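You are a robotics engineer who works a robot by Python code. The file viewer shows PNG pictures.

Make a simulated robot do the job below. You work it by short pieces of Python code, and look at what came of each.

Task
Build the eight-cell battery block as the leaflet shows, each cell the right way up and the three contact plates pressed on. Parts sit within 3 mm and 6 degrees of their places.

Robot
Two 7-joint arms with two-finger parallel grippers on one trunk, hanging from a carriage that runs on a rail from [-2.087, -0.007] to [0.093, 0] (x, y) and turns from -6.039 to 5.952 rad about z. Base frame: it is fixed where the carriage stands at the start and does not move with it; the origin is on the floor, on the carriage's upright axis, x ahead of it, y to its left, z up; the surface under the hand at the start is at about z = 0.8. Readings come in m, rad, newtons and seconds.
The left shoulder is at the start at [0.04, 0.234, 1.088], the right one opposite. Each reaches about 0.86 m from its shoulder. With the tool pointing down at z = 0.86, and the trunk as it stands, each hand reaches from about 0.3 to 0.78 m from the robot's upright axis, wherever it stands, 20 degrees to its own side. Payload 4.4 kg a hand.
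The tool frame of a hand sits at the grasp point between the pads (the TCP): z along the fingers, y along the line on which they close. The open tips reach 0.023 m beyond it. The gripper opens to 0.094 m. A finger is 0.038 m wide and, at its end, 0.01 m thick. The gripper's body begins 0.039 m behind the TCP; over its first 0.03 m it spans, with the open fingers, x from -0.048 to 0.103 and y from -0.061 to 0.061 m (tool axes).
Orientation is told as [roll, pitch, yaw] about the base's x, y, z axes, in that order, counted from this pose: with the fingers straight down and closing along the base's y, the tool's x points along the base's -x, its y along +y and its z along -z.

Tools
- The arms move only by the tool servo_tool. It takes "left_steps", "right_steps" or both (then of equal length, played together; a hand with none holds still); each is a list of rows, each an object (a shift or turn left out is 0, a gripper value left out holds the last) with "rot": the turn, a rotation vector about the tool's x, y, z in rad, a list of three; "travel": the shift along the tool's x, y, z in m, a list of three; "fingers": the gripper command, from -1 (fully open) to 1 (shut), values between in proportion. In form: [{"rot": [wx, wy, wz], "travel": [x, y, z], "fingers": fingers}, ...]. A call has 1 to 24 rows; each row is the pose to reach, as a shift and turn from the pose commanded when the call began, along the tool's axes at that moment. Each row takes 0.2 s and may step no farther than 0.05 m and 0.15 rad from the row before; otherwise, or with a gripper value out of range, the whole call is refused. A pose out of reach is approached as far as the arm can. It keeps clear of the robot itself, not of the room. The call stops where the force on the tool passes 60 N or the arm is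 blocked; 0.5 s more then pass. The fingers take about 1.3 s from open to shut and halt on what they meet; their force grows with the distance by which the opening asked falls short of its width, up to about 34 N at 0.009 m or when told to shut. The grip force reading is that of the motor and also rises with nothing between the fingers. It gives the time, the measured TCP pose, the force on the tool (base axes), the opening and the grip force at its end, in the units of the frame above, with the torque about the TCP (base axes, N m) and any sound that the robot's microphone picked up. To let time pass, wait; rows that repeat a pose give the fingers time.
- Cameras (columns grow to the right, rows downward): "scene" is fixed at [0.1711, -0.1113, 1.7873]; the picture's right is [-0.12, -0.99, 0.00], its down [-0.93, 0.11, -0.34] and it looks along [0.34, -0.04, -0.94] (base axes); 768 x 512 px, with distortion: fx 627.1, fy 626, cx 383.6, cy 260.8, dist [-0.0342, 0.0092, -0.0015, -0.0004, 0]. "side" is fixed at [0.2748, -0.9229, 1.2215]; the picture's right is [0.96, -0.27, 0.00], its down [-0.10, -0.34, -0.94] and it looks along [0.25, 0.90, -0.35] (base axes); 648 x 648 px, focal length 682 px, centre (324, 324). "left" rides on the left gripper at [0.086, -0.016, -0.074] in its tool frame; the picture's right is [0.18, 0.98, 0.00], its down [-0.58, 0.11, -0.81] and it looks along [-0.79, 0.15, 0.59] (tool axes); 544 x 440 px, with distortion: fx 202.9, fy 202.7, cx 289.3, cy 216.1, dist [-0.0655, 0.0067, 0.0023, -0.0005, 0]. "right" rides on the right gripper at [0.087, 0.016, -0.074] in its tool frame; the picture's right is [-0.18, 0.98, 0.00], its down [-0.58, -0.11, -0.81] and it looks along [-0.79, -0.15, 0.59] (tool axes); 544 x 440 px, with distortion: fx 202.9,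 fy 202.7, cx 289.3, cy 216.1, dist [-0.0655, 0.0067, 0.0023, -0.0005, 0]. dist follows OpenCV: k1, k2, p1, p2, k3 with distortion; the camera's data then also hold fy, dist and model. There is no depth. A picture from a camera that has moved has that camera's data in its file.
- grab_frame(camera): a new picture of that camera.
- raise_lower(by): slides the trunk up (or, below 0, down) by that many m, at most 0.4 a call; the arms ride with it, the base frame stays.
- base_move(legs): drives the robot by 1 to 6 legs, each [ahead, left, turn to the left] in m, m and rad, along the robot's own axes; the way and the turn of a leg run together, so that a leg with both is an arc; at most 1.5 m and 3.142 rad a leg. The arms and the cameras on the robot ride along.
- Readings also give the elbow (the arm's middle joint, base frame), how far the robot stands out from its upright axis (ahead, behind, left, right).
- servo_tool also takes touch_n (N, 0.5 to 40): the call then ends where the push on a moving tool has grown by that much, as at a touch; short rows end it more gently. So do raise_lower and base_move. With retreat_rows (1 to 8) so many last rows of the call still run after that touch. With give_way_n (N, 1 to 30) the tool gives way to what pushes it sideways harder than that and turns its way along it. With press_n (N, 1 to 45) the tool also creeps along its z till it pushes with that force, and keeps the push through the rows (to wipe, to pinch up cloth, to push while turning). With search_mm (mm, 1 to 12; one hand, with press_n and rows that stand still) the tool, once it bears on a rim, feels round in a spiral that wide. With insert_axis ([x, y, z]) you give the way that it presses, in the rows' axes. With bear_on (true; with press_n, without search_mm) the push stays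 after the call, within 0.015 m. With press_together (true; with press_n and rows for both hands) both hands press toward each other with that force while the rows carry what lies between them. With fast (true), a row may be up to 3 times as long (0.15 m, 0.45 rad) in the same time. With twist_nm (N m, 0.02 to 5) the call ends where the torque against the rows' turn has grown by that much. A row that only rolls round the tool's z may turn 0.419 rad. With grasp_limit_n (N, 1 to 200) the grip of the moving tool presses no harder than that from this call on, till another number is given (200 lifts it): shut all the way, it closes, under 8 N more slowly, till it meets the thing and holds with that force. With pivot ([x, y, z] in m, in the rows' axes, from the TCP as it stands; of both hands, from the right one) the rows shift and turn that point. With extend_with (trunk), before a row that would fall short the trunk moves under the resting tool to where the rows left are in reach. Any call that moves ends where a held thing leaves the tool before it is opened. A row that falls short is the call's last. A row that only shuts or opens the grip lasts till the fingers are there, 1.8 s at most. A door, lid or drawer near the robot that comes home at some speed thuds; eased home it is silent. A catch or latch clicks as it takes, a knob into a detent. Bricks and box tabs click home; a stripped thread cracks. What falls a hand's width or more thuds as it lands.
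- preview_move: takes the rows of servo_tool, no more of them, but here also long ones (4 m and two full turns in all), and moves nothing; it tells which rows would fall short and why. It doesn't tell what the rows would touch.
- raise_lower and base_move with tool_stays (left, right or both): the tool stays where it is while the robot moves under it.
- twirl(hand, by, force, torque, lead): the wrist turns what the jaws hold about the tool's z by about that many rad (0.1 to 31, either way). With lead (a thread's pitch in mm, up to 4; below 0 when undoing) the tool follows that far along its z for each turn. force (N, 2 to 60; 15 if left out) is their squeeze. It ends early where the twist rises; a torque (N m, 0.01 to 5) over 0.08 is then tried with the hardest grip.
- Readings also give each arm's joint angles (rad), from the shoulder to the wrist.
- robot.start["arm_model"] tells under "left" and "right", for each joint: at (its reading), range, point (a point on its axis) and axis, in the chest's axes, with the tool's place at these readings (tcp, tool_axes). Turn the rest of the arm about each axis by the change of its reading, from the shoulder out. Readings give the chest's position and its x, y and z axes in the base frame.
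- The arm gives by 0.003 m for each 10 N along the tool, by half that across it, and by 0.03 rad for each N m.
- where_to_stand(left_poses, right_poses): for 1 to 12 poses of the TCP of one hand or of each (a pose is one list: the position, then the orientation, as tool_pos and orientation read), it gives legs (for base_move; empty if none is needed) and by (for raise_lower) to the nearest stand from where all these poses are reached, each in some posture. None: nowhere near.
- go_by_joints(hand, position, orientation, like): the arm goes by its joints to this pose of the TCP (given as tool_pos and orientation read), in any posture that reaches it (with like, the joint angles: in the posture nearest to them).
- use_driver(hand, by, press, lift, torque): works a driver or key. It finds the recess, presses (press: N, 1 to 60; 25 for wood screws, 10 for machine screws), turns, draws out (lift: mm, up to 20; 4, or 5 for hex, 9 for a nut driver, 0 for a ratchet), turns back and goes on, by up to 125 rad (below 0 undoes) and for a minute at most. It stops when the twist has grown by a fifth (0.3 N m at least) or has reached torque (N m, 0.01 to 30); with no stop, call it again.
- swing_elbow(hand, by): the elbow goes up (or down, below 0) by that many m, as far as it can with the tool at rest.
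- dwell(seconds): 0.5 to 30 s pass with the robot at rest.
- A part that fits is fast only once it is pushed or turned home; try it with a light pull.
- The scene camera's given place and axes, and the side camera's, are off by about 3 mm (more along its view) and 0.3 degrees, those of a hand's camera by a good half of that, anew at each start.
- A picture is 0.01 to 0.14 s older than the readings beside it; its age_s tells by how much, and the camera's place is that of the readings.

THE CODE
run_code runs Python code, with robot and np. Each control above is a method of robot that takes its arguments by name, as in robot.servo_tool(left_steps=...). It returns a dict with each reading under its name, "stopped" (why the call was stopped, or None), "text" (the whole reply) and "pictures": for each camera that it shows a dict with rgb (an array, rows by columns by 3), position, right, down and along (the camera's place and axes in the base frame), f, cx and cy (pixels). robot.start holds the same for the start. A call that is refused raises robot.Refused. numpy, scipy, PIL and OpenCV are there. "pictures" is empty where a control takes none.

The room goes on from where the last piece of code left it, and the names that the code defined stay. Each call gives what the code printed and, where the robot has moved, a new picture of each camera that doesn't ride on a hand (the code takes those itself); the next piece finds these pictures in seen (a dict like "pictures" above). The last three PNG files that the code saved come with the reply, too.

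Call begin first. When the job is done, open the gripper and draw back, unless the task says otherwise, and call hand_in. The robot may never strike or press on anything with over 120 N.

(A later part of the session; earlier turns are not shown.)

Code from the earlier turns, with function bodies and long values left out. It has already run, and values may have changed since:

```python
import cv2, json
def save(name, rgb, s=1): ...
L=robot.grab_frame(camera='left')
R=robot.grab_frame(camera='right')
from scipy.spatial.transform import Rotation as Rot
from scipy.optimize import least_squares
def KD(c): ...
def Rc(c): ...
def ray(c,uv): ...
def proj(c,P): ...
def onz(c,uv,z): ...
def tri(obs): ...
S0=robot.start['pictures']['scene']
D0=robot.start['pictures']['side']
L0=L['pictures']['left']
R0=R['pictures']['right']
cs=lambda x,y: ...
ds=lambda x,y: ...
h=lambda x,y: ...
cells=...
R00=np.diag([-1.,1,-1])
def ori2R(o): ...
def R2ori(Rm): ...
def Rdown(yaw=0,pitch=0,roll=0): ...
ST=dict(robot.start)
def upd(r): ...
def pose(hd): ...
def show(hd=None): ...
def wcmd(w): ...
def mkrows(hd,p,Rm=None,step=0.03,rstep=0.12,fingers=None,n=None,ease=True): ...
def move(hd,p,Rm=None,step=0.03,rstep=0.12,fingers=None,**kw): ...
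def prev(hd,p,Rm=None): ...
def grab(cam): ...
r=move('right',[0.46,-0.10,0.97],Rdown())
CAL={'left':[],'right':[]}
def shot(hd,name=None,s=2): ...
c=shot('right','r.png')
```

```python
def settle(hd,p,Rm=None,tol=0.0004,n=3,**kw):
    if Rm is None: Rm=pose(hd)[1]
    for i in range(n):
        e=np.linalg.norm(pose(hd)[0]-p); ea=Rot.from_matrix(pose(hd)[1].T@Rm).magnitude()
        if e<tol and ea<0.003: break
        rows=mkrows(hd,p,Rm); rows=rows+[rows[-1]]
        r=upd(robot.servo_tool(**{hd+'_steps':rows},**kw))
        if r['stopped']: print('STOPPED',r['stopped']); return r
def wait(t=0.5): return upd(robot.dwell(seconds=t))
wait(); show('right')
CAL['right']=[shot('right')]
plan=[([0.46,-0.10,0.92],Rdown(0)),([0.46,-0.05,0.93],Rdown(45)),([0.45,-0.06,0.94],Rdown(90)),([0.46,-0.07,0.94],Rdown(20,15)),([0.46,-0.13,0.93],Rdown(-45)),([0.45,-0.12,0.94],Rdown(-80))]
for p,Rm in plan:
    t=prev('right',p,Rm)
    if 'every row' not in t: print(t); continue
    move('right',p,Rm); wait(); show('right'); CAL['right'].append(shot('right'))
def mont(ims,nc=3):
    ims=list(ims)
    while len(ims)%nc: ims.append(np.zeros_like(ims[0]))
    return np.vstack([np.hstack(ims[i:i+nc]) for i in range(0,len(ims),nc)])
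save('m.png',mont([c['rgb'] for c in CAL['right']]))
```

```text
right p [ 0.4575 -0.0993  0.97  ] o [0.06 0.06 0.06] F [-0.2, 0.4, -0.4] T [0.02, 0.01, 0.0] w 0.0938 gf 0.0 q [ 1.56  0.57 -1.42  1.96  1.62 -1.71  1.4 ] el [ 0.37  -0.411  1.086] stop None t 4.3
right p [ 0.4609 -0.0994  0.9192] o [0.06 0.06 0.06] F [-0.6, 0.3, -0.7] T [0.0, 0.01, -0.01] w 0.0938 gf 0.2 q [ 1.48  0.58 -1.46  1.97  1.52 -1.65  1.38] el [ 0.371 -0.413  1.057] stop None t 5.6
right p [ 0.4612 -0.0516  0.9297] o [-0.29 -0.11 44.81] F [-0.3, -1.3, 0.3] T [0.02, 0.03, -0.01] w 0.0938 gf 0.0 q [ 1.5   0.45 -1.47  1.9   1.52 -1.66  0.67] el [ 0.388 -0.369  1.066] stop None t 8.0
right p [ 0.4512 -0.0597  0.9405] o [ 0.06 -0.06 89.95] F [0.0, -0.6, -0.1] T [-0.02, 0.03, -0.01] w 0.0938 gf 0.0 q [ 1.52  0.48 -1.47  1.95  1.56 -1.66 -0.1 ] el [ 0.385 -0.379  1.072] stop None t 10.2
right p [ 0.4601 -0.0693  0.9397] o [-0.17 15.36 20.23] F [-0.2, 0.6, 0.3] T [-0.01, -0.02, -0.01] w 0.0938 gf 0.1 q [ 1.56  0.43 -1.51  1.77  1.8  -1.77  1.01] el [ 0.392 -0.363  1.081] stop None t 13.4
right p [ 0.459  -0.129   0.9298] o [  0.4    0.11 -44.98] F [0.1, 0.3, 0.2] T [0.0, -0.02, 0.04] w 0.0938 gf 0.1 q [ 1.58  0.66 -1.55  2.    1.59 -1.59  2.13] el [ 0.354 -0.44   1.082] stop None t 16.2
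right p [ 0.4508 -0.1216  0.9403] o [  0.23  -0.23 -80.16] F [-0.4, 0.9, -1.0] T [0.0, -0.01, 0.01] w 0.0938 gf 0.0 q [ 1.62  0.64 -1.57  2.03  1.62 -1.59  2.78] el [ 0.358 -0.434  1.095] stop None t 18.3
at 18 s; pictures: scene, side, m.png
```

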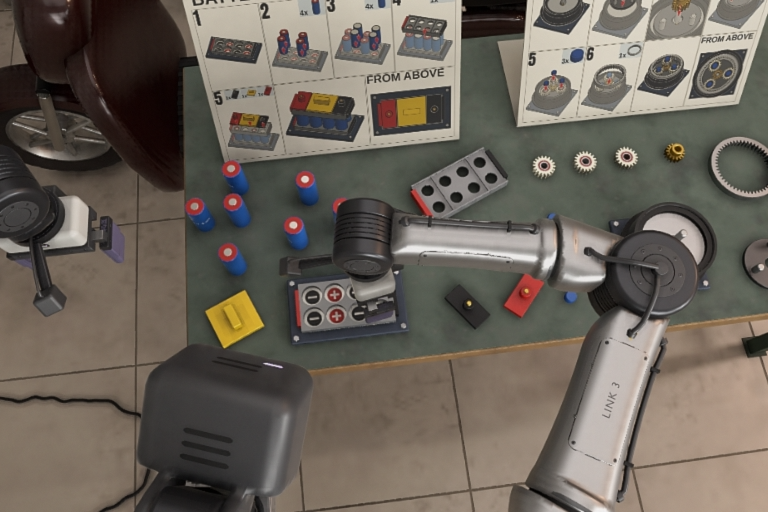

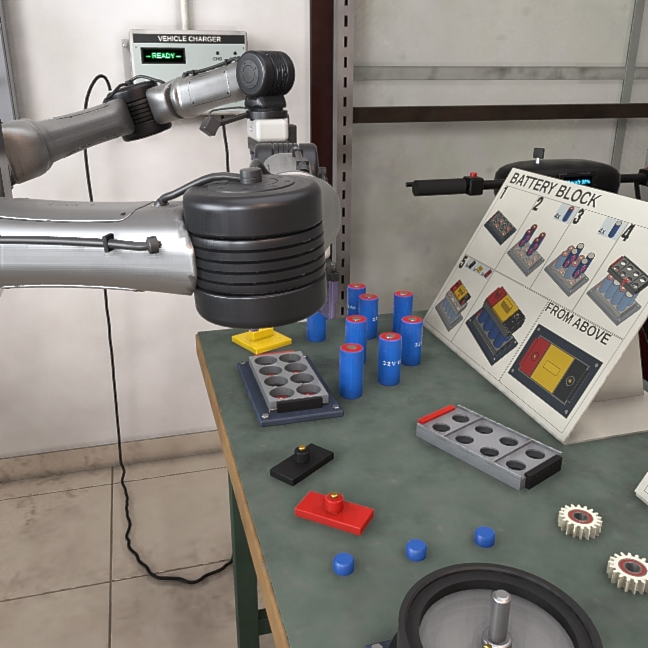

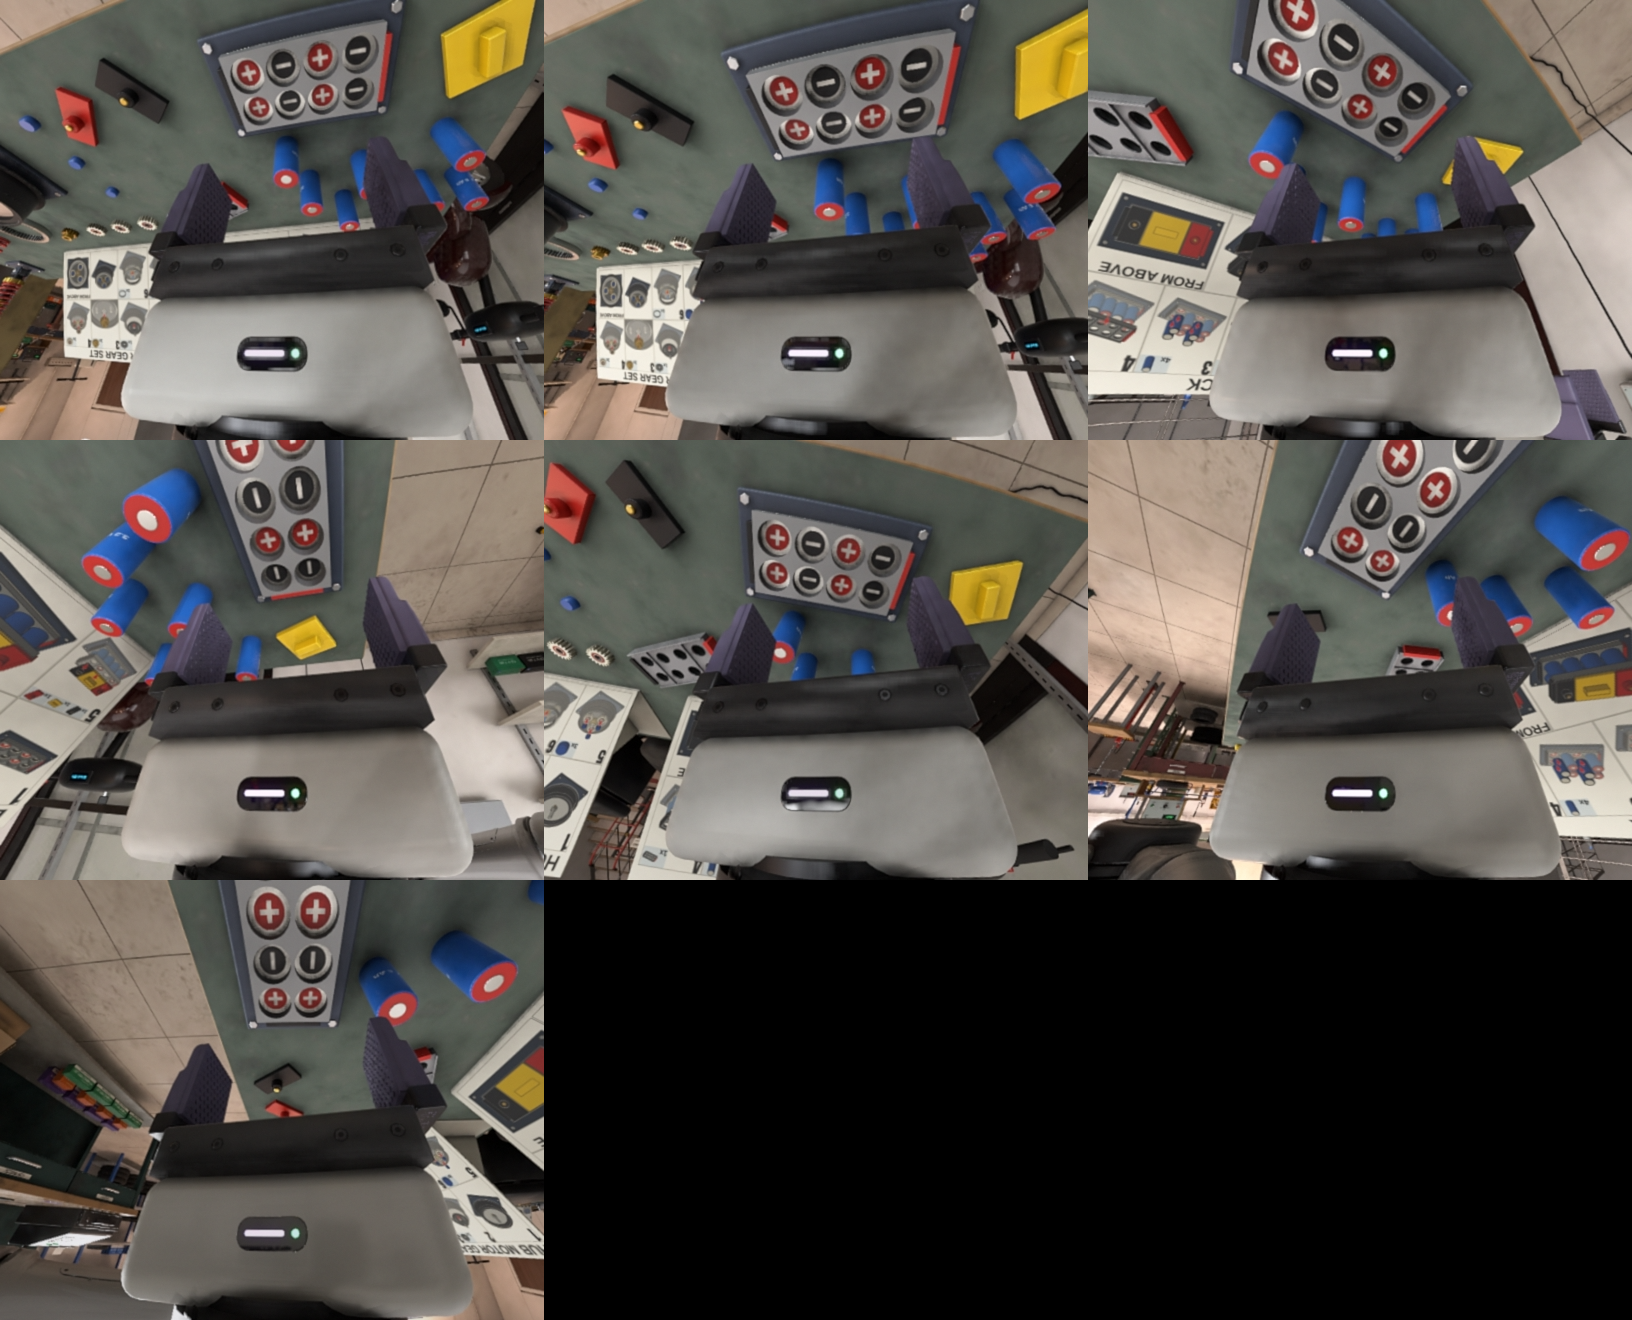

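```python
move('right',[0.45,-0.12,1.0],Rdown(-80))
move('right',[0.42,-0.36,1.02],Rdown(0)); wait(); show('right'); CAL['right'].append(shot('right'))
plan=[([0.47,0.05,1.0],Rdown(0)),([0.46,-0.07,0.97],Rdown(0)),([0.46,-0.07,0.92],Rdown(0)),([0.46,-0.05,0.93],Rdown(45)),([0.45,-0.06,0.94],Rdown(80)),([0.46,-0.07,0.94],Rdown(-20,15)),([0.46,-0.12,0.93],Rdown(-45)),([0.45,-0.12,0.94],Rdown(-90)),([0.58,0.0,0.96],Rdown(-90)),([0.60,0.03,0.96],Rdown(0))]
for p,Rm in plan:
    t=prev('left',p,Rm)
    if 'every row' not in t: print(t); continue
    move('left',p,Rm); wait(); show('left'); CAL['left'].append(shot('left'))
save('m.png',mont([c['rgb'] for c in CAL['left']],4))
```

```text
right p [ 0.419  -0.3608  1.021 ] o [-0.11 -0.06  0.23] F [0.7, 0.0, -0.2] T [0.0, -0.01, -0.04] w 0.0938 gf 0.1 q [ 1.62  1.24 -1.34  2.08  1.72 -1.81  0.85] el [ 0.188 -0.579  1.097] stop None t 22.5
left p [0.4687 0.05   1.0002] o [ 0.   -0.06  0.06] F [-0.4, 0.0, -0.8] T [0.02, 0.0, -0.01] w 0.0939 gf 0.1 q [ 1.72  0.44 -1.54  1.85  1.73 -1.62  1.42] el [0.386 0.366 1.142] stop None t 24.8
left p [ 0.459  -0.0699  0.9696] o [ 0.   -0.06  0.06] F [-0.6, 0.1, -0.6] T [-0.01, -0.01, 0.0] w 0.0939 gf 0.0 q [ 1.69  0.14 -1.57  1.66  1.69 -1.57  1.52] el [0.414 0.254 1.125] stop None t 26.7
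left p [ 0.4595 -0.0693  0.9207] o [ 0.   -0.06  0.06] F [0.6, 0.5, 0.4] T [0.01, 0.01, 0.02] w 0.0939 gf 0.1 q [ 1.62  0.14 -1.62  1.67  1.61 -1.52  1.53] el [0.417 0.251 1.099] stop None t 27.9
left p [ 0.4613 -0.0513  0.9296] o [ 0.17  0.4  44.58] F [0.8, 0.3, 0.3] T [-0.01, 0.0, 0.01] w 0.0939 gf 0.0 q [ 1.65  0.19 -1.63  1.7   1.65 -1.51  2.29] el [0.413 0.272 1.108] stop None t 30.1
left p [ 0.4479 -0.0605  0.9402] o [-0.17 -0.06 80.21] F [0.7, -0.7, 0.1] T [-0.01, 0.01, -0.02] w 0.0939 gf 0.1 q [ 1.67  0.16 -1.62  1.72  1.66 -1.52  2.96] el [0.412 0.263 1.113] stop None t 32.1
left p [ 0.46   -0.0696  0.9403] o [  0.    14.84 -20.17] F [-0.1, -1.0, -0.4] T [0.0, 0.02, 0.02] w 0.0939 gf 0.0 q [ 1.58  0.08 -1.53  1.48  1.8  -1.74  1.08] el [0.417 0.231 1.084] stop None t 36.0
left p [ 0.4638 -0.1192  0.9289] o [  0.17   0.57 -44.92] F [0.1, -0.9, 0.0] T [0.01, 0.0, 0.0] w 0.0939 gf 0.0 q [ 1.57  0.   -1.54  1.52  1.58 -1.61  0.73] el [0.414 0.204 1.081] stop None t 37.8
left p [ 0.4478 -0.1203  0.9409] o [  0.06  -0.4  -90.18] F [0.6, -0.2, 0.1] T [0.06, 0.04, 0.01] w 0.0939 gf 0.1 q [ 1.58  0.01 -1.52  1.57  1.58 -1.62 -0.01] el [0.417 0.208 1.087] stop None t 40.1
left p [0.5796 0.0005 0.961 ] o [ -0.06   0.11 -90.07] F [0.0, -0.1, 0.5] T [-0.04, -0.01, -0.01] w 0.0939 gf 0.0 q [ 1.59  0.2  -1.49  1.33  1.57 -1.66 -0.44] el [0.413 0.276 1.098] stop None t 42.2
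left p [0.5994 0.031  0.958 ] o [ 0.11 -0.4   0.29] F [0.6, 1.5, -0.5] T [0.03, 0.01, 0.01] w 0.0939 gf 0.1 q [ 1.57  0.25 -1.47  1.3   1.54 -1.66  1.06] el [0.412 0.294 1.089] stop None t 45.9
at 46 s; pictures: scene, side
```

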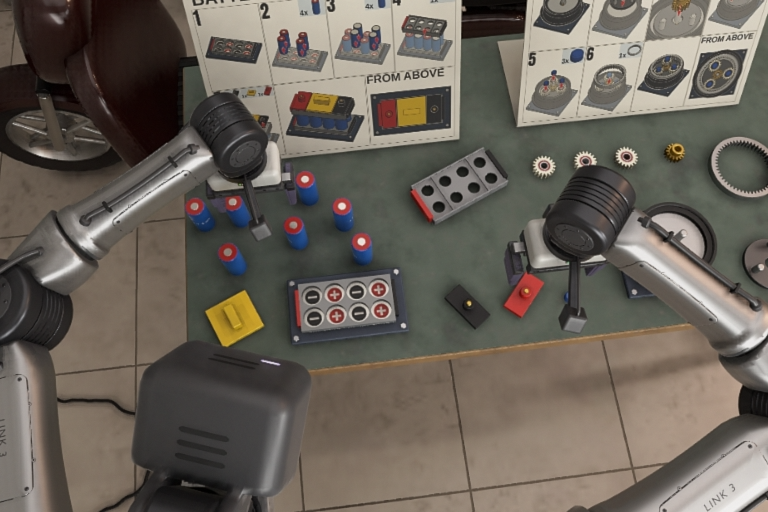

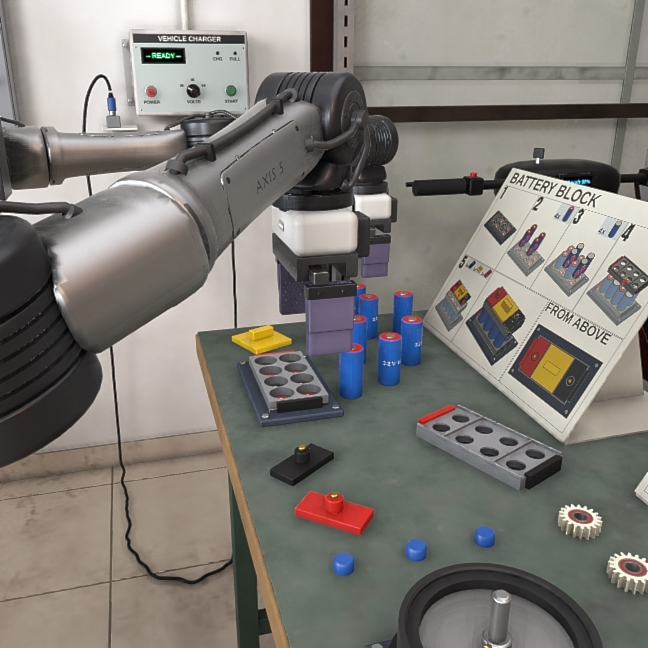

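```python
def ortho(c,ctr,half=0.02,res=0.00025,z=None,halfy=None):
    # top-down patch: rows -> -x (far at the top), cols -> -y
    hy=half if halfy is None else halfy
    n=int(round(2*half/res))+1; m=int(round(2*hy/res))+1
    X=ctr[0]+half-np.arange(n)*res; Y=ctr[1]+hy-np.arange(m)*res
    P=np.stack([np.repeat(X,m),np.tile(Y,n),np.full(n*m,ctr[2] if z is None else z)],1)
    q=(P-c['position'])@Rc(c)
    K,D=KD(c); x=q[:,0]/q[:,2]; y=q[:,1]/q[:,2]; r2=x*x+y*y
    k=1+D[0]*r2+D[1]*r2*r2+D[4]*r2**3
    u=K[0,0]*(x*k+2*D[2]*x*y+D[3]*(r2+2*x*x))+K[0,2]; v=K[1,1]*(y*k+D[2]*(r2+2*y*y)+2*D[3]*x*y)+K[1,2]
    bad=(q[:,2]<0.01)|(r2>5); u[bad]=-10; v[bad]=-10
    im=cv2.remap(c['rgb'],u.reshape(n,m).astype(np.float32),v.reshape(n,m).astype(np.float32),cv2.INTER_CUBIC)
    return im,P.reshape(n,m,3)
from scipy import ndimage as ndi
FP={}
XR=[0.4347,0.4707]; YC=[-0.032,-0.068,-0.104,-0.140]
for i in range(2):
    for j in range(4): FP['m%d%d'%(i,j)]=np.array([XR[i],YC[j],0.812])
for k,(a,b,c) in cells.items(): FP[k]=tri([(S0,a),(D0,b),(L0,c)])[0]
def detect(c,name,P):
    uv=proj(c,P); H,W=c['rgb'].shape[:2]
    if ((P-c['position'])@Rc(c))[2]<0.03 or not(8<uv[0]<W-8 and 8<uv[1]<H-8): return None,None
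    im,G=ortho(c,P,0.02,0.0005); f=im.astype(float); n=im.shape[0]
    rr=np.linalg.norm(G[...,:2]-P[:2],axis=2)
    if name[0]=='m':
        g=f[...,1]; ctr=P[:2].copy()
        # template of the mark on its disc
        best=None
        dx=(G[...,0]-P[0]); dy=(G[...,1]-P[1])
        plus=int(name[2])%2==1
        T=((abs(dx)<0.0017)&(abs(dy)<0.0085))|(plus&(abs(dy)<0.0017)&(abs(dx)<0.0085))
        T=ndi.gaussian_filter(T.astype(np.float32),1.5); a=n//2; w=20
        T=T[a-w:a+w+1,a-w:a+w+1]; M=(rr[a-w:a+w+1,a-w:a+w+1]<0.0102).astype(np.float32)
        res=cv2.matchTemplate(g.astype(np.float32),T,cv2.TM_CCOEFF_NORMED,mask=M)
    else:
        g=f[...,0]-0.5*(f[...,1]+f[...,2]); a=n//2; w=28
        T=ndi.gaussian_filter(((rr>0.0072)).astype(np.float32),1.5)[a-w:a+w+1,a-w:a+w+1]; M=(rr[a-w:a+w+1,a-w:a+w+1]<0.012).astype(np.float32)
        res=cv2.matchTemplate(g.astype(np.float32),T,cv2.TM_CCOEFF_NORMED,mask=M)
    res=np.nan_to_num(res,nan=-1,posinf=-1,neginf=-1)
    i,j=np.unravel_index(res.argmax(),res.shape)
    if res[i,j]<0.8 or i in(0,res.shape[0]-1) or j in (0,res.shape[1]-1): return None,im
    di=0.5*(res[i-1,j]-res[i+1,j])/(res[i-1,j]-2*res[i,j]+res[i+1,j]); dj=0.5*(res[i,j-1]-res[i,j+1])/(res[i,j-1]-2*res[i,j]+res[i,j+1])
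    Q=P+np.array([-(i+di+w-a)*0.0005,-(j+dj+w-a)*0.0005,0])
    im=im.copy(); cv2.circle(im,(int(round(j+dj+w)),int(round(i+di+w))),2,(0,255,0),-1)
    return proj(c,Q),im
OBS=[];rowsim=[]
allc=CAL['right']+CAL['left']+[S0]
for ci,c in enumerate(allc):
    row=[]
    for k,P in FP.items():
        uv,im=detect(c,k,P)
        if uv is not None: OBS.append((ci,k,uv))
        row.append(im if im is not None else np.zeros((81,81,3),np.uint8))
    rowsim.append(np.hstack(row))
save('m.png',np.vstack(rowsim),0.85); print(len(OBS))
```

```text
181
at 46 s; pictures: m.png
```

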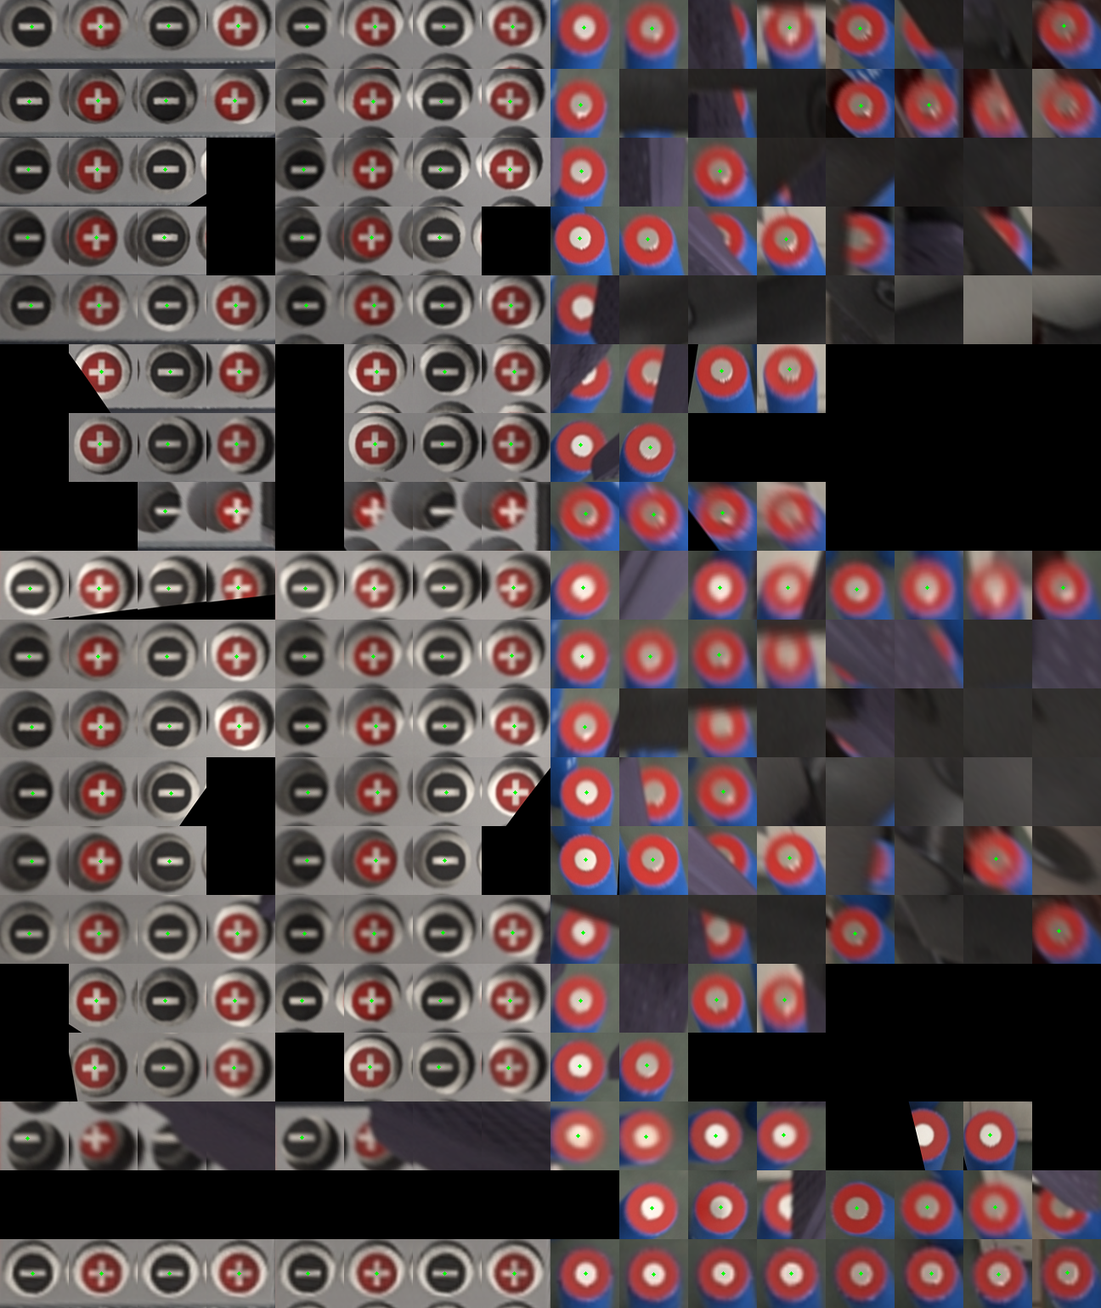

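```python
names=list(FP)
def corr(c,x):
    c=dict(c); Rm=Rc(c)
    c['position']=np.array(c['position'])+Rm@x[:3]; Rn=Rm@Rot.from_rotvec(x[3:6]).as_matrix()
    c['right'],c['down'],c['along']=Rn.T
    return c
camid=lambda c:{'right':0,'left':1}.get(c.get('hd'),2)
def resid(x,full=False):
    cc=[corr(c,x[6*camid(c):6*camid(c)+6]) for c in allc]
    P=x[18:].reshape(-1,3); out=[]
    for ci,k,uv in OBS: out+=list((proj(cc[ci],P[names.index(k)])-uv)/0.3)
    if full: return np.array(out).reshape(-1,2)*0.3
    pr=np.r_[x[0:3]/0.002,x[3:6]/0.003,x[6:9]/0.002,x[9:12]/0.003,x[12:15]/0.003,x[15:18]/0.005]
    return np.r_[out,pr]
x0=np.r_[np.zeros(18),np.array([FP[k] for k in names]).ravel()]
sol=least_squares(resid,x0,loss='soft_l1',x_scale=0.001)
X=sol.x
print(X[:18].reshape(3,6)*1000)
for k,p in zip(names,X[18:].reshape(-1,3)): print(k,p)
rs=resid(X,True); print('rms',np.sqrt((rs**2).mean()))
for ci in range(len(allc)):
    m=np.array([o[0]==ci for o in OBS]); print(ci,m.sum(),rs[m].mean(0),rs[m].std(0))
```

```text
[[-1.5871  2.0444 -1.3058  7.9614  5.5731  1.8987]
 [ 1.047   2.8644  1.1945  0.5593 -2.6657 -2.4058]
 [-0.0234 -0.1127 -3.8985  1.1948 -1.8754 -3.4941]]
m00 [ 0.4348 -0.0296  0.8149]
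m01 [ 0.4353 -0.0653  0.8138]
m02 [ 0.4351 -0.1011  0.8149]
m03 [ 0.4353 -0.1372  0.815 ]
m10 [ 0.4709 -0.0294  0.8146]
m11 [ 0.4715 -0.0653  0.8136]
m12 [ 0.4712 -0.1011  0.8147]
m13 [ 0.4714 -0.1373  0.8144]
A [ 0.5363 -0.1177  0.8702]
B [ 0.6007 -0.0928  0.8707]
C [ 0.5773 -0.013   0.8703]
D [ 0.6563 -0.0373  0.8704]
E [0.5436 0.0935 0.8692]
F [0.6305 0.0828 0.8686]
G [0.6901 0.082  0.8716]
H [0.6294 0.1441 0.8694]
rms 0.8553122781984924
0 13 [ 0.6517 -1.827 ] [0.4331 0.9792]
1 11 [-0.3138  1.1379] [0.2732 0.4343]
2 9 [0.2282 0.4741] [0.2124 0.5239]
3 9 [ 1.2479 -0.0509] [0.8111 0.6371]
4 8 [ 0.5303 -0.8379] [0.4072 0.3105]
5 8 [-1.2133 -2.2732] [0.4668 0.6033]
6 8 [-1.0385  1.7166] [0.3039 0.388 ]
7 5 [-0.2737  0.3955] [0.6689 0.1888]
8 14 [-0.123  -0.0126] [0.3175 0.1588]
9 11 [-0.5772 -0.3484] [0.2084 0.1277]
10 9 [0.6814 0.6869] [0.2846 0.1705]
11 9 [0.0023 0.1191] [0.1901 0.1593]
12 10 [-0.9508 -0.8724] [0.5704 0.3501]
13 11 [0.2583 0.3453] [0.3318 0.1321]
14 10 [0.0802 0.2418] [0.1649 0.1478]
15 8 [ 0.3064 -0.3571] [0.1711 0.3078]
16 7 [ 0.0065 -0.1574] [0.1775 0.1444]
17 5 [0.0032 0.0531] [0.4526 0.181 ]
18 16 [-0.0034  0.0005] [0.1424 0.0653]
at 46 s; pictures: none, as the robot has not moved
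```

```python
for c in allc[:-1]:
    print(c['hd'],c['tR'].T@(c['position']-c['tp']),Rot.from_matrix(c['tR'].T@Rc(c)).as_rotvec(),c['age_s'])
def resid2(x,full=False):
    n=len(allc)-1
    V=x[-6*n:].reshape(n,6)
    cc=[]
    for i,c in enumerate(allc):
        d=corr(c,x[6*camid(c):6*camid(c)+6])
        if i<n:
            dR=Rot.from_rotvec(V[i,3:]).as_matrix()
            d['position']=c['tp']+dR@(d['position']-c['tp'])+V[i,:3]
            d['right'],d['down'],d['along']=(dR@Rc(d)).T
        cc.append(d)
    P=x[18:-6*n].reshape(-1,3); out=[]
    for ci,k,uv in OBS: out+=list((proj(cc[ci],P[names.index(k)])-uv)/0.2)
    if full: return np.array(out).reshape(-1,2)*0.2
    pr=np.r_[x[0:3]/0.002,x[3:6]/0.003,x[6:9]/0.002,x[9:12]/0.003,x[12:15]/0.003,x[15:18]/0.005,(V[:,:3]/0.001).ravel(),(V[:,3:]/0.002).ravel()]
    return np.r_[out,pr]
sol2=least_squares(resid2,np.r_[X,np.zeros(6*(len(allc)-1))],loss='soft_l1',x_scale=0.001,max_nfev=15)
X2=sol2.x
print(X2[:18].reshape(3,6)*1000)
for k,p in zip(names,X2[18:18+48].reshape(-1,3)): print(k,p)
print(X2[66:].reshape(-1,6)*1000)
print(np.sqrt((resid2(X2,True)**2).mean()))
```

```text
right [ 0.0827  0.0153 -0.0758] [-0.6792 -0.8187  1.6095] 0.024
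right [ 0.0869  0.0173 -0.0744] [-0.6773 -0.8201  1.6103] 0.035
right [ 0.0862  0.0159 -0.0752] [-0.6782 -0.815   1.6121] 0.02
right [ 0.0862  0.0145 -0.0751] [-0.679  -0.8145  1.6119] 0.038
right [ 0.0852  0.0152 -0.0749] [-0.6797 -0.8184  1.612 ] 0.024
right [ 0.0841  0.0177 -0.076 ] [-0.6766 -0.8166  1.6122] 0.026
right [ 0.0878  0.0172 -0.074 ] [-0.6744 -0.8164  1.6106] 0.028
right [ 0.086   0.0156 -0.0733] [-0.678  -0.8212  1.6095] 0.031
left [ 0.0865 -0.0151 -0.0742] [-0.7777 -0.646   1.2777] 0.044
left [ 0.0858 -0.0153 -0.0747] [-0.7794 -0.6465  1.2773] 0.045
left [ 0.0865 -0.0164 -0.0745] [-0.7772 -0.6472  1.2767] 0.046
left [ 0.0859 -0.0159 -0.0741] [-0.7782 -0.6475  1.2761] 0.048
left [ 0.086  -0.0164 -0.0742] [-0.7786 -0.6479  1.278 ] 0.033
left [ 0.0865 -0.016  -0.0747] [-0.7764 -0.6442  1.2747] 0.019
left [ 0.0887 -0.017  -0.0742] [-0.7788 -0.6505  1.2765] 0.037
left [ 0.0869 -0.0158 -0.0749] [-0.7791 -0.6452  1.2761] 0.022
left [ 0.086  -0.0148 -0.0741] [-0.7778 -0.6474  1.2771] 0.024
left [ 0.0865 -0.017  -0.0759] [-0.7777 -0.6447  1.2776] 0.027
[[ 0.0897 -0.3423 -2.1697 -1.1092 -0.7759 -1.159 ]
 [-0.1332  0.6369  2.5847 -2.4984  1.0806  0.2081]
 [-0.061   0.4    -0.3414  1.2422 -1.879  -2.6582]]
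m00 [ 0.4353 -0.0295  0.8132]
m01 [ 0.4354 -0.0654  0.8132]
m02 [ 0.4355 -0.1011  0.8133]
m03 [ 0.4357 -0.1373  0.813 ]
m10 [ 0.4712 -0.0294  0.8131]
m11 [ 0.4713 -0.0654  0.8131]
m12 [ 0.4714 -0.101   0.8132]
m13 [ 0.4713 -0.137   0.8135]
A [ 0.5363 -0.1178  0.8685]
B [ 0.6009 -0.0932  0.8685]
C [ 0.5774 -0.0132  0.8685]
D [ 0.6567 -0.0378  0.8683]
E [0.5433 0.0925 0.8687]
F [0.6293 0.0815 0.8688]
G [0.6912 0.0821 0.8683]
H [0.6287 0.1431 0.869 ]
[[-1.9403  0.9181 -0.5049 -0.0426  0.6831 -0.5566]
 [ 0.9296 -0.7473  0.7932 -0.1217 -0.3355  0.4184]
 [ 0.489   0.3396 -0.024  -0.1366 -0.1472  0.3074]
 [-1.1802  0.2329 -0.3909  0.7547  0.0497 -0.3072]
 [-0.6194  0.526   0.2337  0.1568  0.2791  0.4121]
 [-1.5158  0.0923 -1.3347 -0.4235  1.2683 -0.4058]
 [-1.1586 -1.1709  0.8787 -0.1247 -0.5534 -0.1011]
 [-0.5603  0.1096  0.4106  0.0372 -0.5325  0.1911]
 [ 0.0086 -1.0871  0.2761  0.5222  0.5831  0.3372]
 [-0.0917 -0.6569 -0.1363 -0.5688  0.34    0.4932]
 [ 0.6813  0.8254  0.2169  0.1621 -0.1612 -0.2684]
 [ 0.0198  0.0663  0.2728  0.004  -0.4447  0.146 ]
 [ 1.1559 -0.9152 -0.0803  0.3286  0.5795  0.1963]
 [ 1.2073  0.1966 -0.3129 -0.1232 -0.2459 -0.8471]
 [ 0.532   0.1861  0.0612  0.5029  0.3193 -0.8996]
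 [ 0.7867  0.1232 -0.9046 -0.3891  0.1887  0.8785]
 [ 0.1142  0.3433  0.3028 -0.1955 -0.2836 -0.2896]
 [-0.0393 -0.1191 -0.1884 -0.3595 -0.6369  0.5109]]
0.09818778261038068
at 46 s; pictures: none, as the robot has not moved
```

```python
def T(p,Rm):
    M=np.eye(4);M[:3,:3]=Rm;M[:3,3]=p;return M
planR=[([0.46,-0.10,0.92],Rdown(0)),([0.46,-0.05,0.93],Rdown(45)),([0.45,-0.06,0.94],Rdown(90)),([0.46,-0.07,0.94],Rdown(20,15)),([0.46,-0.13,0.93],Rdown(-45)),([0.45,-0.12,0.94],Rdown(-80))]
planL=plan[1:]
def chain(views,pl):
    out=[np.eye(4)]
    for v,(p,Rm) in zip(views,pl): out.append(out[-1]@np.linalg.inv(T(v['tp'],v['tR']))@T(p,Rm))
    return out
chR=chain(CAL['right'],planR); chL=chain(CAL['left'],planL)
CT={}
for hd in('left','right'):
    CT[hd]=T(np.mean([c['tR'].T@(c['position']-c['tp']) for c in CAL[hd]],0),Rot.from_matrix([c['tR'].T@Rc(c) for c in CAL[hd]]).mean().as_matrix())
def dT(x): return T(x[:3],Rot.from_rotvec(x[3:6]).as_matrix())
def camfrom(c,M):
    d=dict(c); d['position']=M[:3,3].copy(); d['right'],d['down'],d['along']=M[:3,:3].T; return d
OB3=[o for o in OBS if o[0]!=7]
def cams3(x):
    cc={}
    TR=T(CAL['right'][0]['tp'],CAL['right'][0]['tR'])@dT(x[18:24]); TL=T(CAL['left'][0]['tp'],CAL['left'][0]['tR'])@dT(x[24:30])
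    for i in range(7): cc[i]=camfrom(allc[i],TR@chR[i]@CT['right']@dT(x[0:6]))
    for i in range(10): cc[8+i]=camfrom(allc[8+i],TL@chL[i]@CT['left']@dT(x[6:12]))
    cc[18]=corr(S0,x[12:18]); return cc,TR,TL
def resid3(x,full=False):
    cc,_,_=cams3(x); P=x[30:].reshape(-1,3); out=[]
    for ci,k,uv in OB3: out+=list((proj(cc[ci],P[names.index(k)])-uv)/0.3)
    if full: return np.array(out).reshape(-1,2)*0.3
    return np.r_[out,x[:30]/0.003]
s3=least_squares(resid3,np.r_[np.zeros(30),X2[18:66]],loss='soft_l1',x_scale=0.001,max_nfev=20); X3=s3.x
print(X3[:30].reshape(5,6)*1000)
rs=resid3(X3,True); print('rms',np.sqrt((rs**2).mean()))
for ci in range(len(allc)):
    m=np.array([o[0]==ci for o in OB3])
    if m.any(): print(ci,m.sum(),rs[m].mean(0),rs[m].std(0))
for k,p in zip(names,X3[30:].reshape(-1,3)): print(k,p)
cc,TR,TL=cams3(X3)
for i in range(7): print('R read-cmd',(allc[i]['tp']-(TR@chR[i])[:3,3])*1000,Rot.from_matrix(allc[i]['tR']@(TR@chR[i])[:3,:3].T).as_rotvec()*1000)
for i in range(10): print('L read-cmd',(allc[8+i]['tp']-(TL@chL[i])[:3,3])*1000,Rot.from_matrix(allc[8+i]['tR']@(TL@chL[i])[:3,:3].T).as_rotvec()*1000)
```

```text
[[ 0.0526  2.5751 -7.034  -3.4405 -1.7128 -0.1759]
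 [ 0.405  -2.3462  3.4381 -4.8383  1.0329 -0.4005]
 [-0.6182  0.3221 -1.7535 -0.5099 -0.7137 -1.9975]
 [-1.129  -0.4377  7.0139 -0.6399 -4.12   -0.9829]
 [ 0.3217 -0.271  -1.6464  0.4206  3.2042  4.9562]]
rms 0.5409906366465018
0 13 [-0.0055  0.0756] [0.2131 0.2777]
1 11 [ 0.4791 -1.0666] [0.2287 0.3459]
2 9 [-0.2723 -0.0673] [0.2758 0.1561]
3 9 [-0.1329  0.2044] [0.2706 0.2595]
4 8 [-0.5847  0.0967] [0.099  0.0544]
5 8 [ 0.4473 -0.107 ] [0.2849 0.1236]
6 8 [-0.1036  0.8807] [0.3693 0.1907]
8 14 [0.1642 0.0317] [0.2694 0.0623]
9 11 [0.0755 0.1811] [0.3222 0.1266]
10 9 [0.8058 0.3253] [0.1853 0.1805]
11 9 [-0.4009  0.1176] [0.1804 0.117 ]
12 10 [ 0.2725 -1.1849] [0.335 0.502]
13 11 [-1.1339 -0.0926] [0.2417 0.1042]
14 10 [ 0.231  -0.9983] [0.1818 0.4492]
15 8 [-0.2436  0.0722] [0.0805 0.1084]
16 7 [-0.2175  0.6352] [0.221  0.6403]
17 5 [0.4217 0.0637] [0.3683 0.0819]
18 16 [-0.0003 -0.0029] [0.1306 0.1052]
m00 [ 0.434  -0.0296  0.8113]
m01 [ 0.4339 -0.0656  0.8112]
m02 [ 0.4339 -0.1014  0.8113]
m03 [ 0.434  -0.1377  0.8115]
m10 [ 0.4701 -0.0295  0.8112]
m11 [ 0.47   -0.0655  0.8112]
m12 [ 0.4699 -0.1014  0.8114]
m13 [ 0.4698 -0.1375  0.8118]
A [ 0.5355 -0.1183  0.8665]
B [ 0.6001 -0.0933  0.867 ]
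C [ 0.5764 -0.0133  0.8672]
D [ 0.6557 -0.0379  0.8675]
E [0.5426 0.0922 0.8676]
F [0.6279 0.0806 0.8684]
G [0.69   0.0824 0.8667]
H [0.6273 0.1426 0.8685]
R read-cmd [-1.1225  0.4295  7.0154] [-0.645   4.1203 -0.9782]
R read-cmd [-0.4291  0.9947  6.2052] [0.3519 5.121  0.0237]
R read-cmd [ 0.825  -0.6091  5.9273] [-1.7691  0.1743 -3.384 ]
R read-cmd [ 1.9982 -0.253   6.4442] [-0.7703  1.1763 -4.1789]
R read-cmd [2.0547 0.4097 6.1417] [-5.6342  5.9911  0.5397]
R read-cmd [1.0283 1.3541 6.2841] [0.7283 2.454  0.94  ]
R read-cmd [ 1.8448 -0.2618  6.6127] [-2.5215 -2.1748 -1.7909]
L read-cmd [ 0.3231  0.2713 -1.646 ] [ 0.4189 -3.2038  4.9566]
L read-cmd [ 0.0145  0.3391 -2.1253] [ 0.4185 -4.2036  5.9568]
L read-cmd [-0.2764  1.0652 -1.4216] [ 0.4181 -5.2034  6.957 ]
L read-cmd [ 0.841  -0.2345 -1.8104] [-2.3787  1.8863 -0.4458]
L read-cmd [-1.2433 -0.7048 -1.5684] [-1.9119 -1.2453  3.286 ]
L read-cmd [-1.2118 -0.2655 -1.2351] [-2.8793 -3.87    0.3499]
L read-cmd [ 2.646   0.5046 -2.1901] [6.3131 1.0826 1.7224]
L read-cmd [ 0.4593  0.1108 -1.2799] [-0.6876  0.0897 -1.4784]
L read-cmd [ 0.239   0.4286 -0.3746] [ 1.3123  1.0904 -2.6806]
L read-cmd [-0.2829  1.3754 -2.358 ] [ 3.3364 -5.8986  2.332 ]
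at 46 s; pictures: none, as the robot has not moved
```

```python
def cams2(x):
    n=len(allc)-1; V=x[-6*n:].reshape(n,6); cc=[]
    for i,c in enumerate(allc):
        d=corr(c,x[6*camid(c):6*camid(c)+6])
        if i<n:
            dR=Rot.from_rotvec(V[i,3:]).as_matrix()
            d['position']=c['tp']+dR@(d['position']-c['tp'])+V[i,:3]
            d['right'],d['down'],d['along']=(dR@Rc(d)).T
        cc.append(d)
    return cc
CC=cams2(X2); PP=dict(zip(names,X2[18:66].reshape(-1,3)))
HC=np.mean([PP[k] for k in names if k[0]=='m'],0); print(HC)
ims=[]
for ci in (1,10,4):
    im,G=ortho(CC[ci],[HC[0],HC[1],0.825],0.055,0.0002,halfy=0.1)
    im=im.copy()
    for k in names[:8]:
        u=(HC[1]+0.1-PP[k][1])/0.0002; v=(HC[0]+0.055-PP[k][0])/0.0002
        cv2.circle(im,(int(u*16),int(v*16)),int(0.0165/0.0002*16),(0,255,0),1,cv2.LINE_AA,4)
    ims.append(im)
save('m.png',np.vstack(ims[:2]))
save('a.png',CC[10]['rgb'][0:220,130:450],4)
```

```text
[ 0.4534 -0.0833  0.8132]
at 46 s; pictures: m.png, a.png
```

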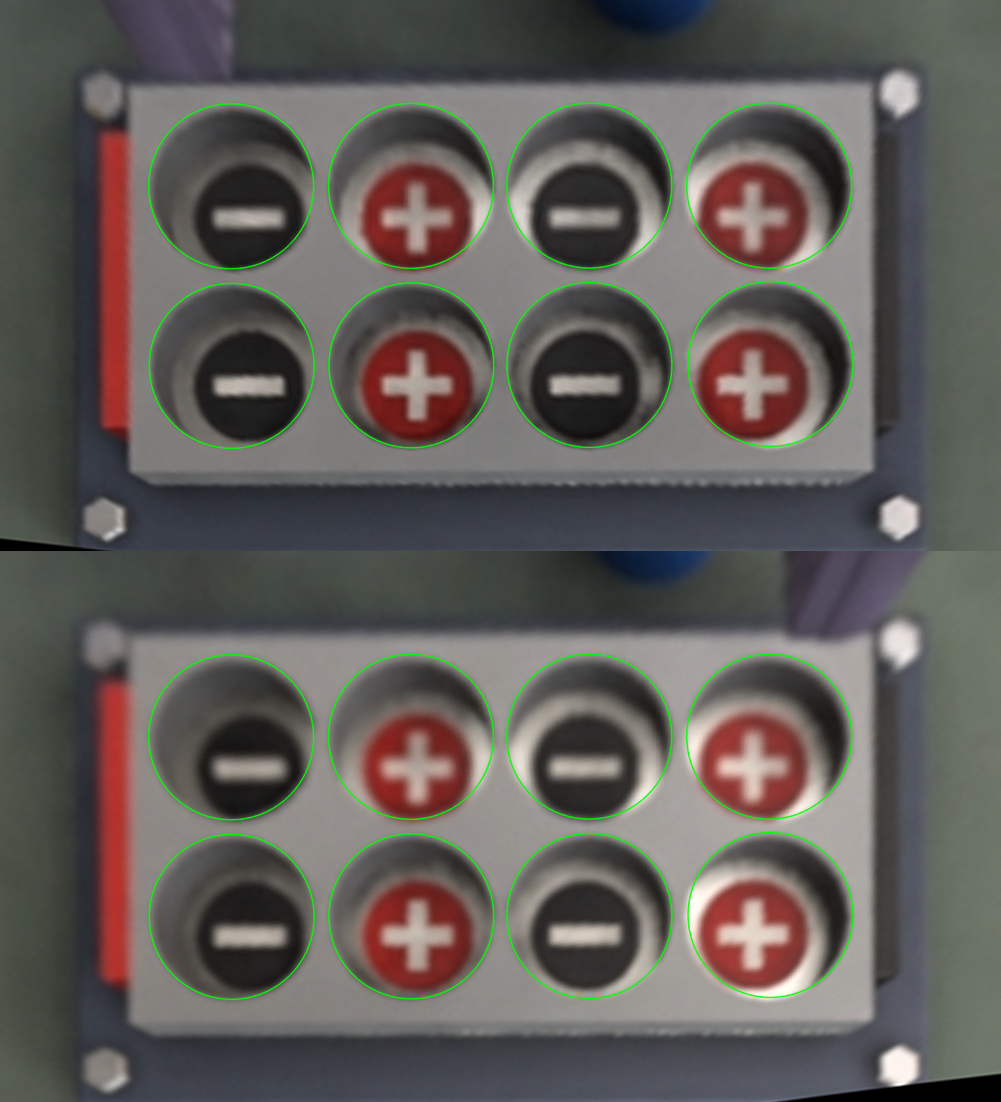

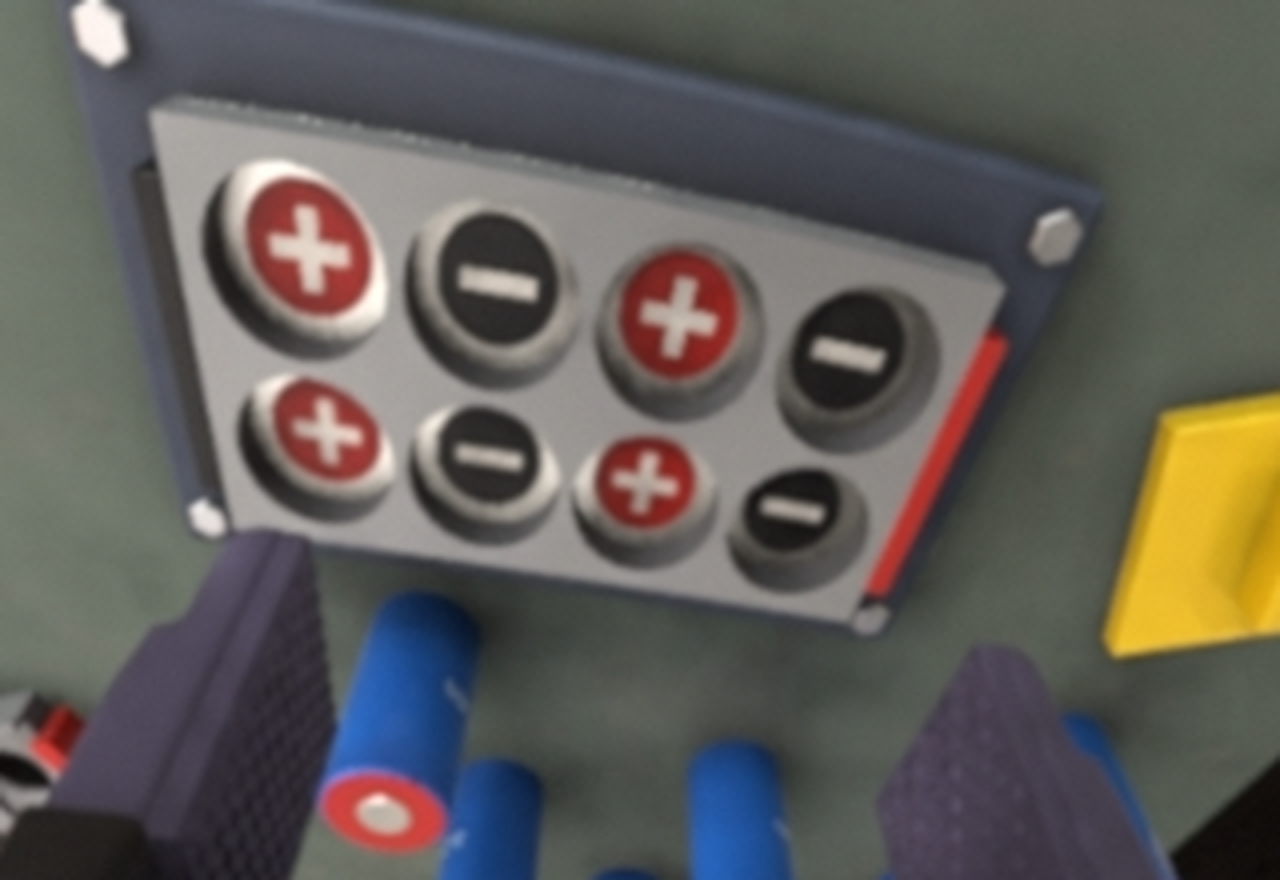

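```python
CMD={}
Mx=TL@chL[9]
dp=np.mean([allc[8+i]['tp']-(TL@chL[i])[:3,3] for i in range(10)],0)
dr=np.mean([Rot.from_matrix(allc[8+i]['tR']@(TL@chL[i])[:3,:3].T).as_rotvec() for i in range(10)],0)
CMD['left']=[Mx[:3,3]+dp,Rot.from_rotvec(dr).as_matrix()@Mx[:3,:3]]
CMD['right']=list(pose('right'))
# camera in tool, mean over adjusted views
CAMT={}
for hd,idx in(('right',range(8)),('left',range(8,18))):
    CAMT[hd]=T(np.mean([allc[i]['tR'].T@(CC[i]['position']-allc[i]['tp']) for i in idx],0),Rot.from_matrix([allc[i]['tR'].T@Rc(CC[i]) for i in idx]).mean().as_matrix())
    print(hd,CAMT[hd][:3,3])
HIST={'left':[],'right':[]}
def rows_to(hd,p,Rm,step,rstep,fingers=None,n=None):
    p0,R0_=CMD[hd]
    d=R0_.T@(np.array(p,float)-p0); rv=Rot.from_matrix(R0_.T@Rm).as_rotvec()
    if n is None: n=max(1,int(np.ceil(max(np.linalg.norm(d)/step,np.linalg.norm(rv)/rstep)-1e-6)))
    rows=[]
    for i in range(1,n+1):
        r={'travel':(d*i/n).tolist(),'rot':(rv*i/n).tolist()}
        if fingers is not None: r['fingers']=fingers
        rows.append(r)
    return rows
def apply_row(hd,row):
    p0,R0_=CMD[hd]; CMD[hd]=[p0+R0_@np.array(row.get('travel',[0,0,0])),R0_@Rot.from_rotvec(row.get('rot',[0,0,0])).as_matrix()]
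def go(hd,p=None,Rm=None,step=0.025,rstep=0.1,fingers=None,hold=1,**kw):
    if Rm is None: Rm=CMD[hd][1]
    if p is None: p=CMD[hd][0]
    p=np.array(p,float)
    while True:
        rows=rows_to(hd,p,Rm,step,rstep,fingers); last=len(rows)+hold<=24
        rows=rows+[rows[-1]]*hold if last else rows[:24]
        r=upd(robot.servo_tool(**{hd+'_steps':rows},**kw))
        if r['stopped']:
            print('STOPPED:',r['stopped']); CMD[hd]=list(pose(hd)); return r
        apply_row(hd,rows[-1])
        e=pose(hd)[0]-CMD[hd][0]; ea=Rot.from_matrix(pose(hd)[1]@CMD[hd][1].T).as_rotvec()
        if np.linalg.norm(e)>0.007 or np.linalg.norm(ea)>0.04:
            print('SHORT',hd,e,ea,r['text'][:400]); CMD[hd]=list(pose(hd)); return r
        if last: break
    HIST[hd].append(np.r_[e,ea])
    return r
def rel(hd,d,**kw): return go(hd,CMD[hd][0]+np.array(d,float),**kw)
def grip(hd,f,n=2,**kw):
    return upd(robot.servo_tool(**{hd+'_steps':[{'fingers':f}]*n},**kw))
def pv(hd,p,Rm=None):
    if Rm is None: Rm=CMD[hd][1]
    rows=rows_to(hd,p,Rm,0.05,0.15)
    if len(rows)>24: rows=rows_to(hd,p,Rm,0,0,n=24)
    return robot.preview_move(**{hd+'_steps':rows})['text']
def hshot(hd,name=None,s=2,crop=None):
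    c=shot(hd); c['given']=(c['position'].copy(),Rc(c))
    c=camfrom(c,T(*CMD[hd])@CAMT[hd]); c['cmd']=T(*CMD[hd])
    if name:
        im=c['rgb'] if crop is None else c['rgb'][crop[0]:crop[1],crop[2]:crop[3]]
        save(name,im,s)
    return c
A=PP['A']
go('left',[A[0],A[1],0.96],Rdown(0),fingers=wcmd(0.056)); show('left')
go('left',[A[0],A[1],0.905]); show('left')
c=hshot('left','l.png')
for k in 'ABCD':
    uv,_=detect(c,k,PP[k])
    if uv is not None: print(k,(onz(c,uv,PP[k][2])-PP[k])*1000)
```

```text
right [ 0.0877  0.0165 -0.0758]
left [ 0.084  -0.0157 -0.0735]
left p [ 0.5361 -0.1191  0.9585] o [ 0.17  0.23 -0.11] F [0.4, 0.1, 0.3] T [0.0, 0.01, 0.01] w 0.056 gf 0.0 q [ 1.57 -0.06 -1.48  1.22  1.54 -1.66  1.27] el [0.413 0.18  1.094] stop None t 47.9
left p [ 0.5352 -0.117   0.9045] o [ 0.17  0.23 -0.11] F [0.8, 0.1, 0.4] T [-0.02, -0.02, 0.02] w 0.056 gf 0.2 q [ 1.51 -0.05 -1.54  1.23  1.5  -1.59  1.27] el [0.412 0.185 1.063] stop None t 48.8
A [ 1.8309 -0.7972  0.    ]
B [ 2.0608 -0.4617  0.    ]
at 49 s; pictures: scene, side, l.png
```

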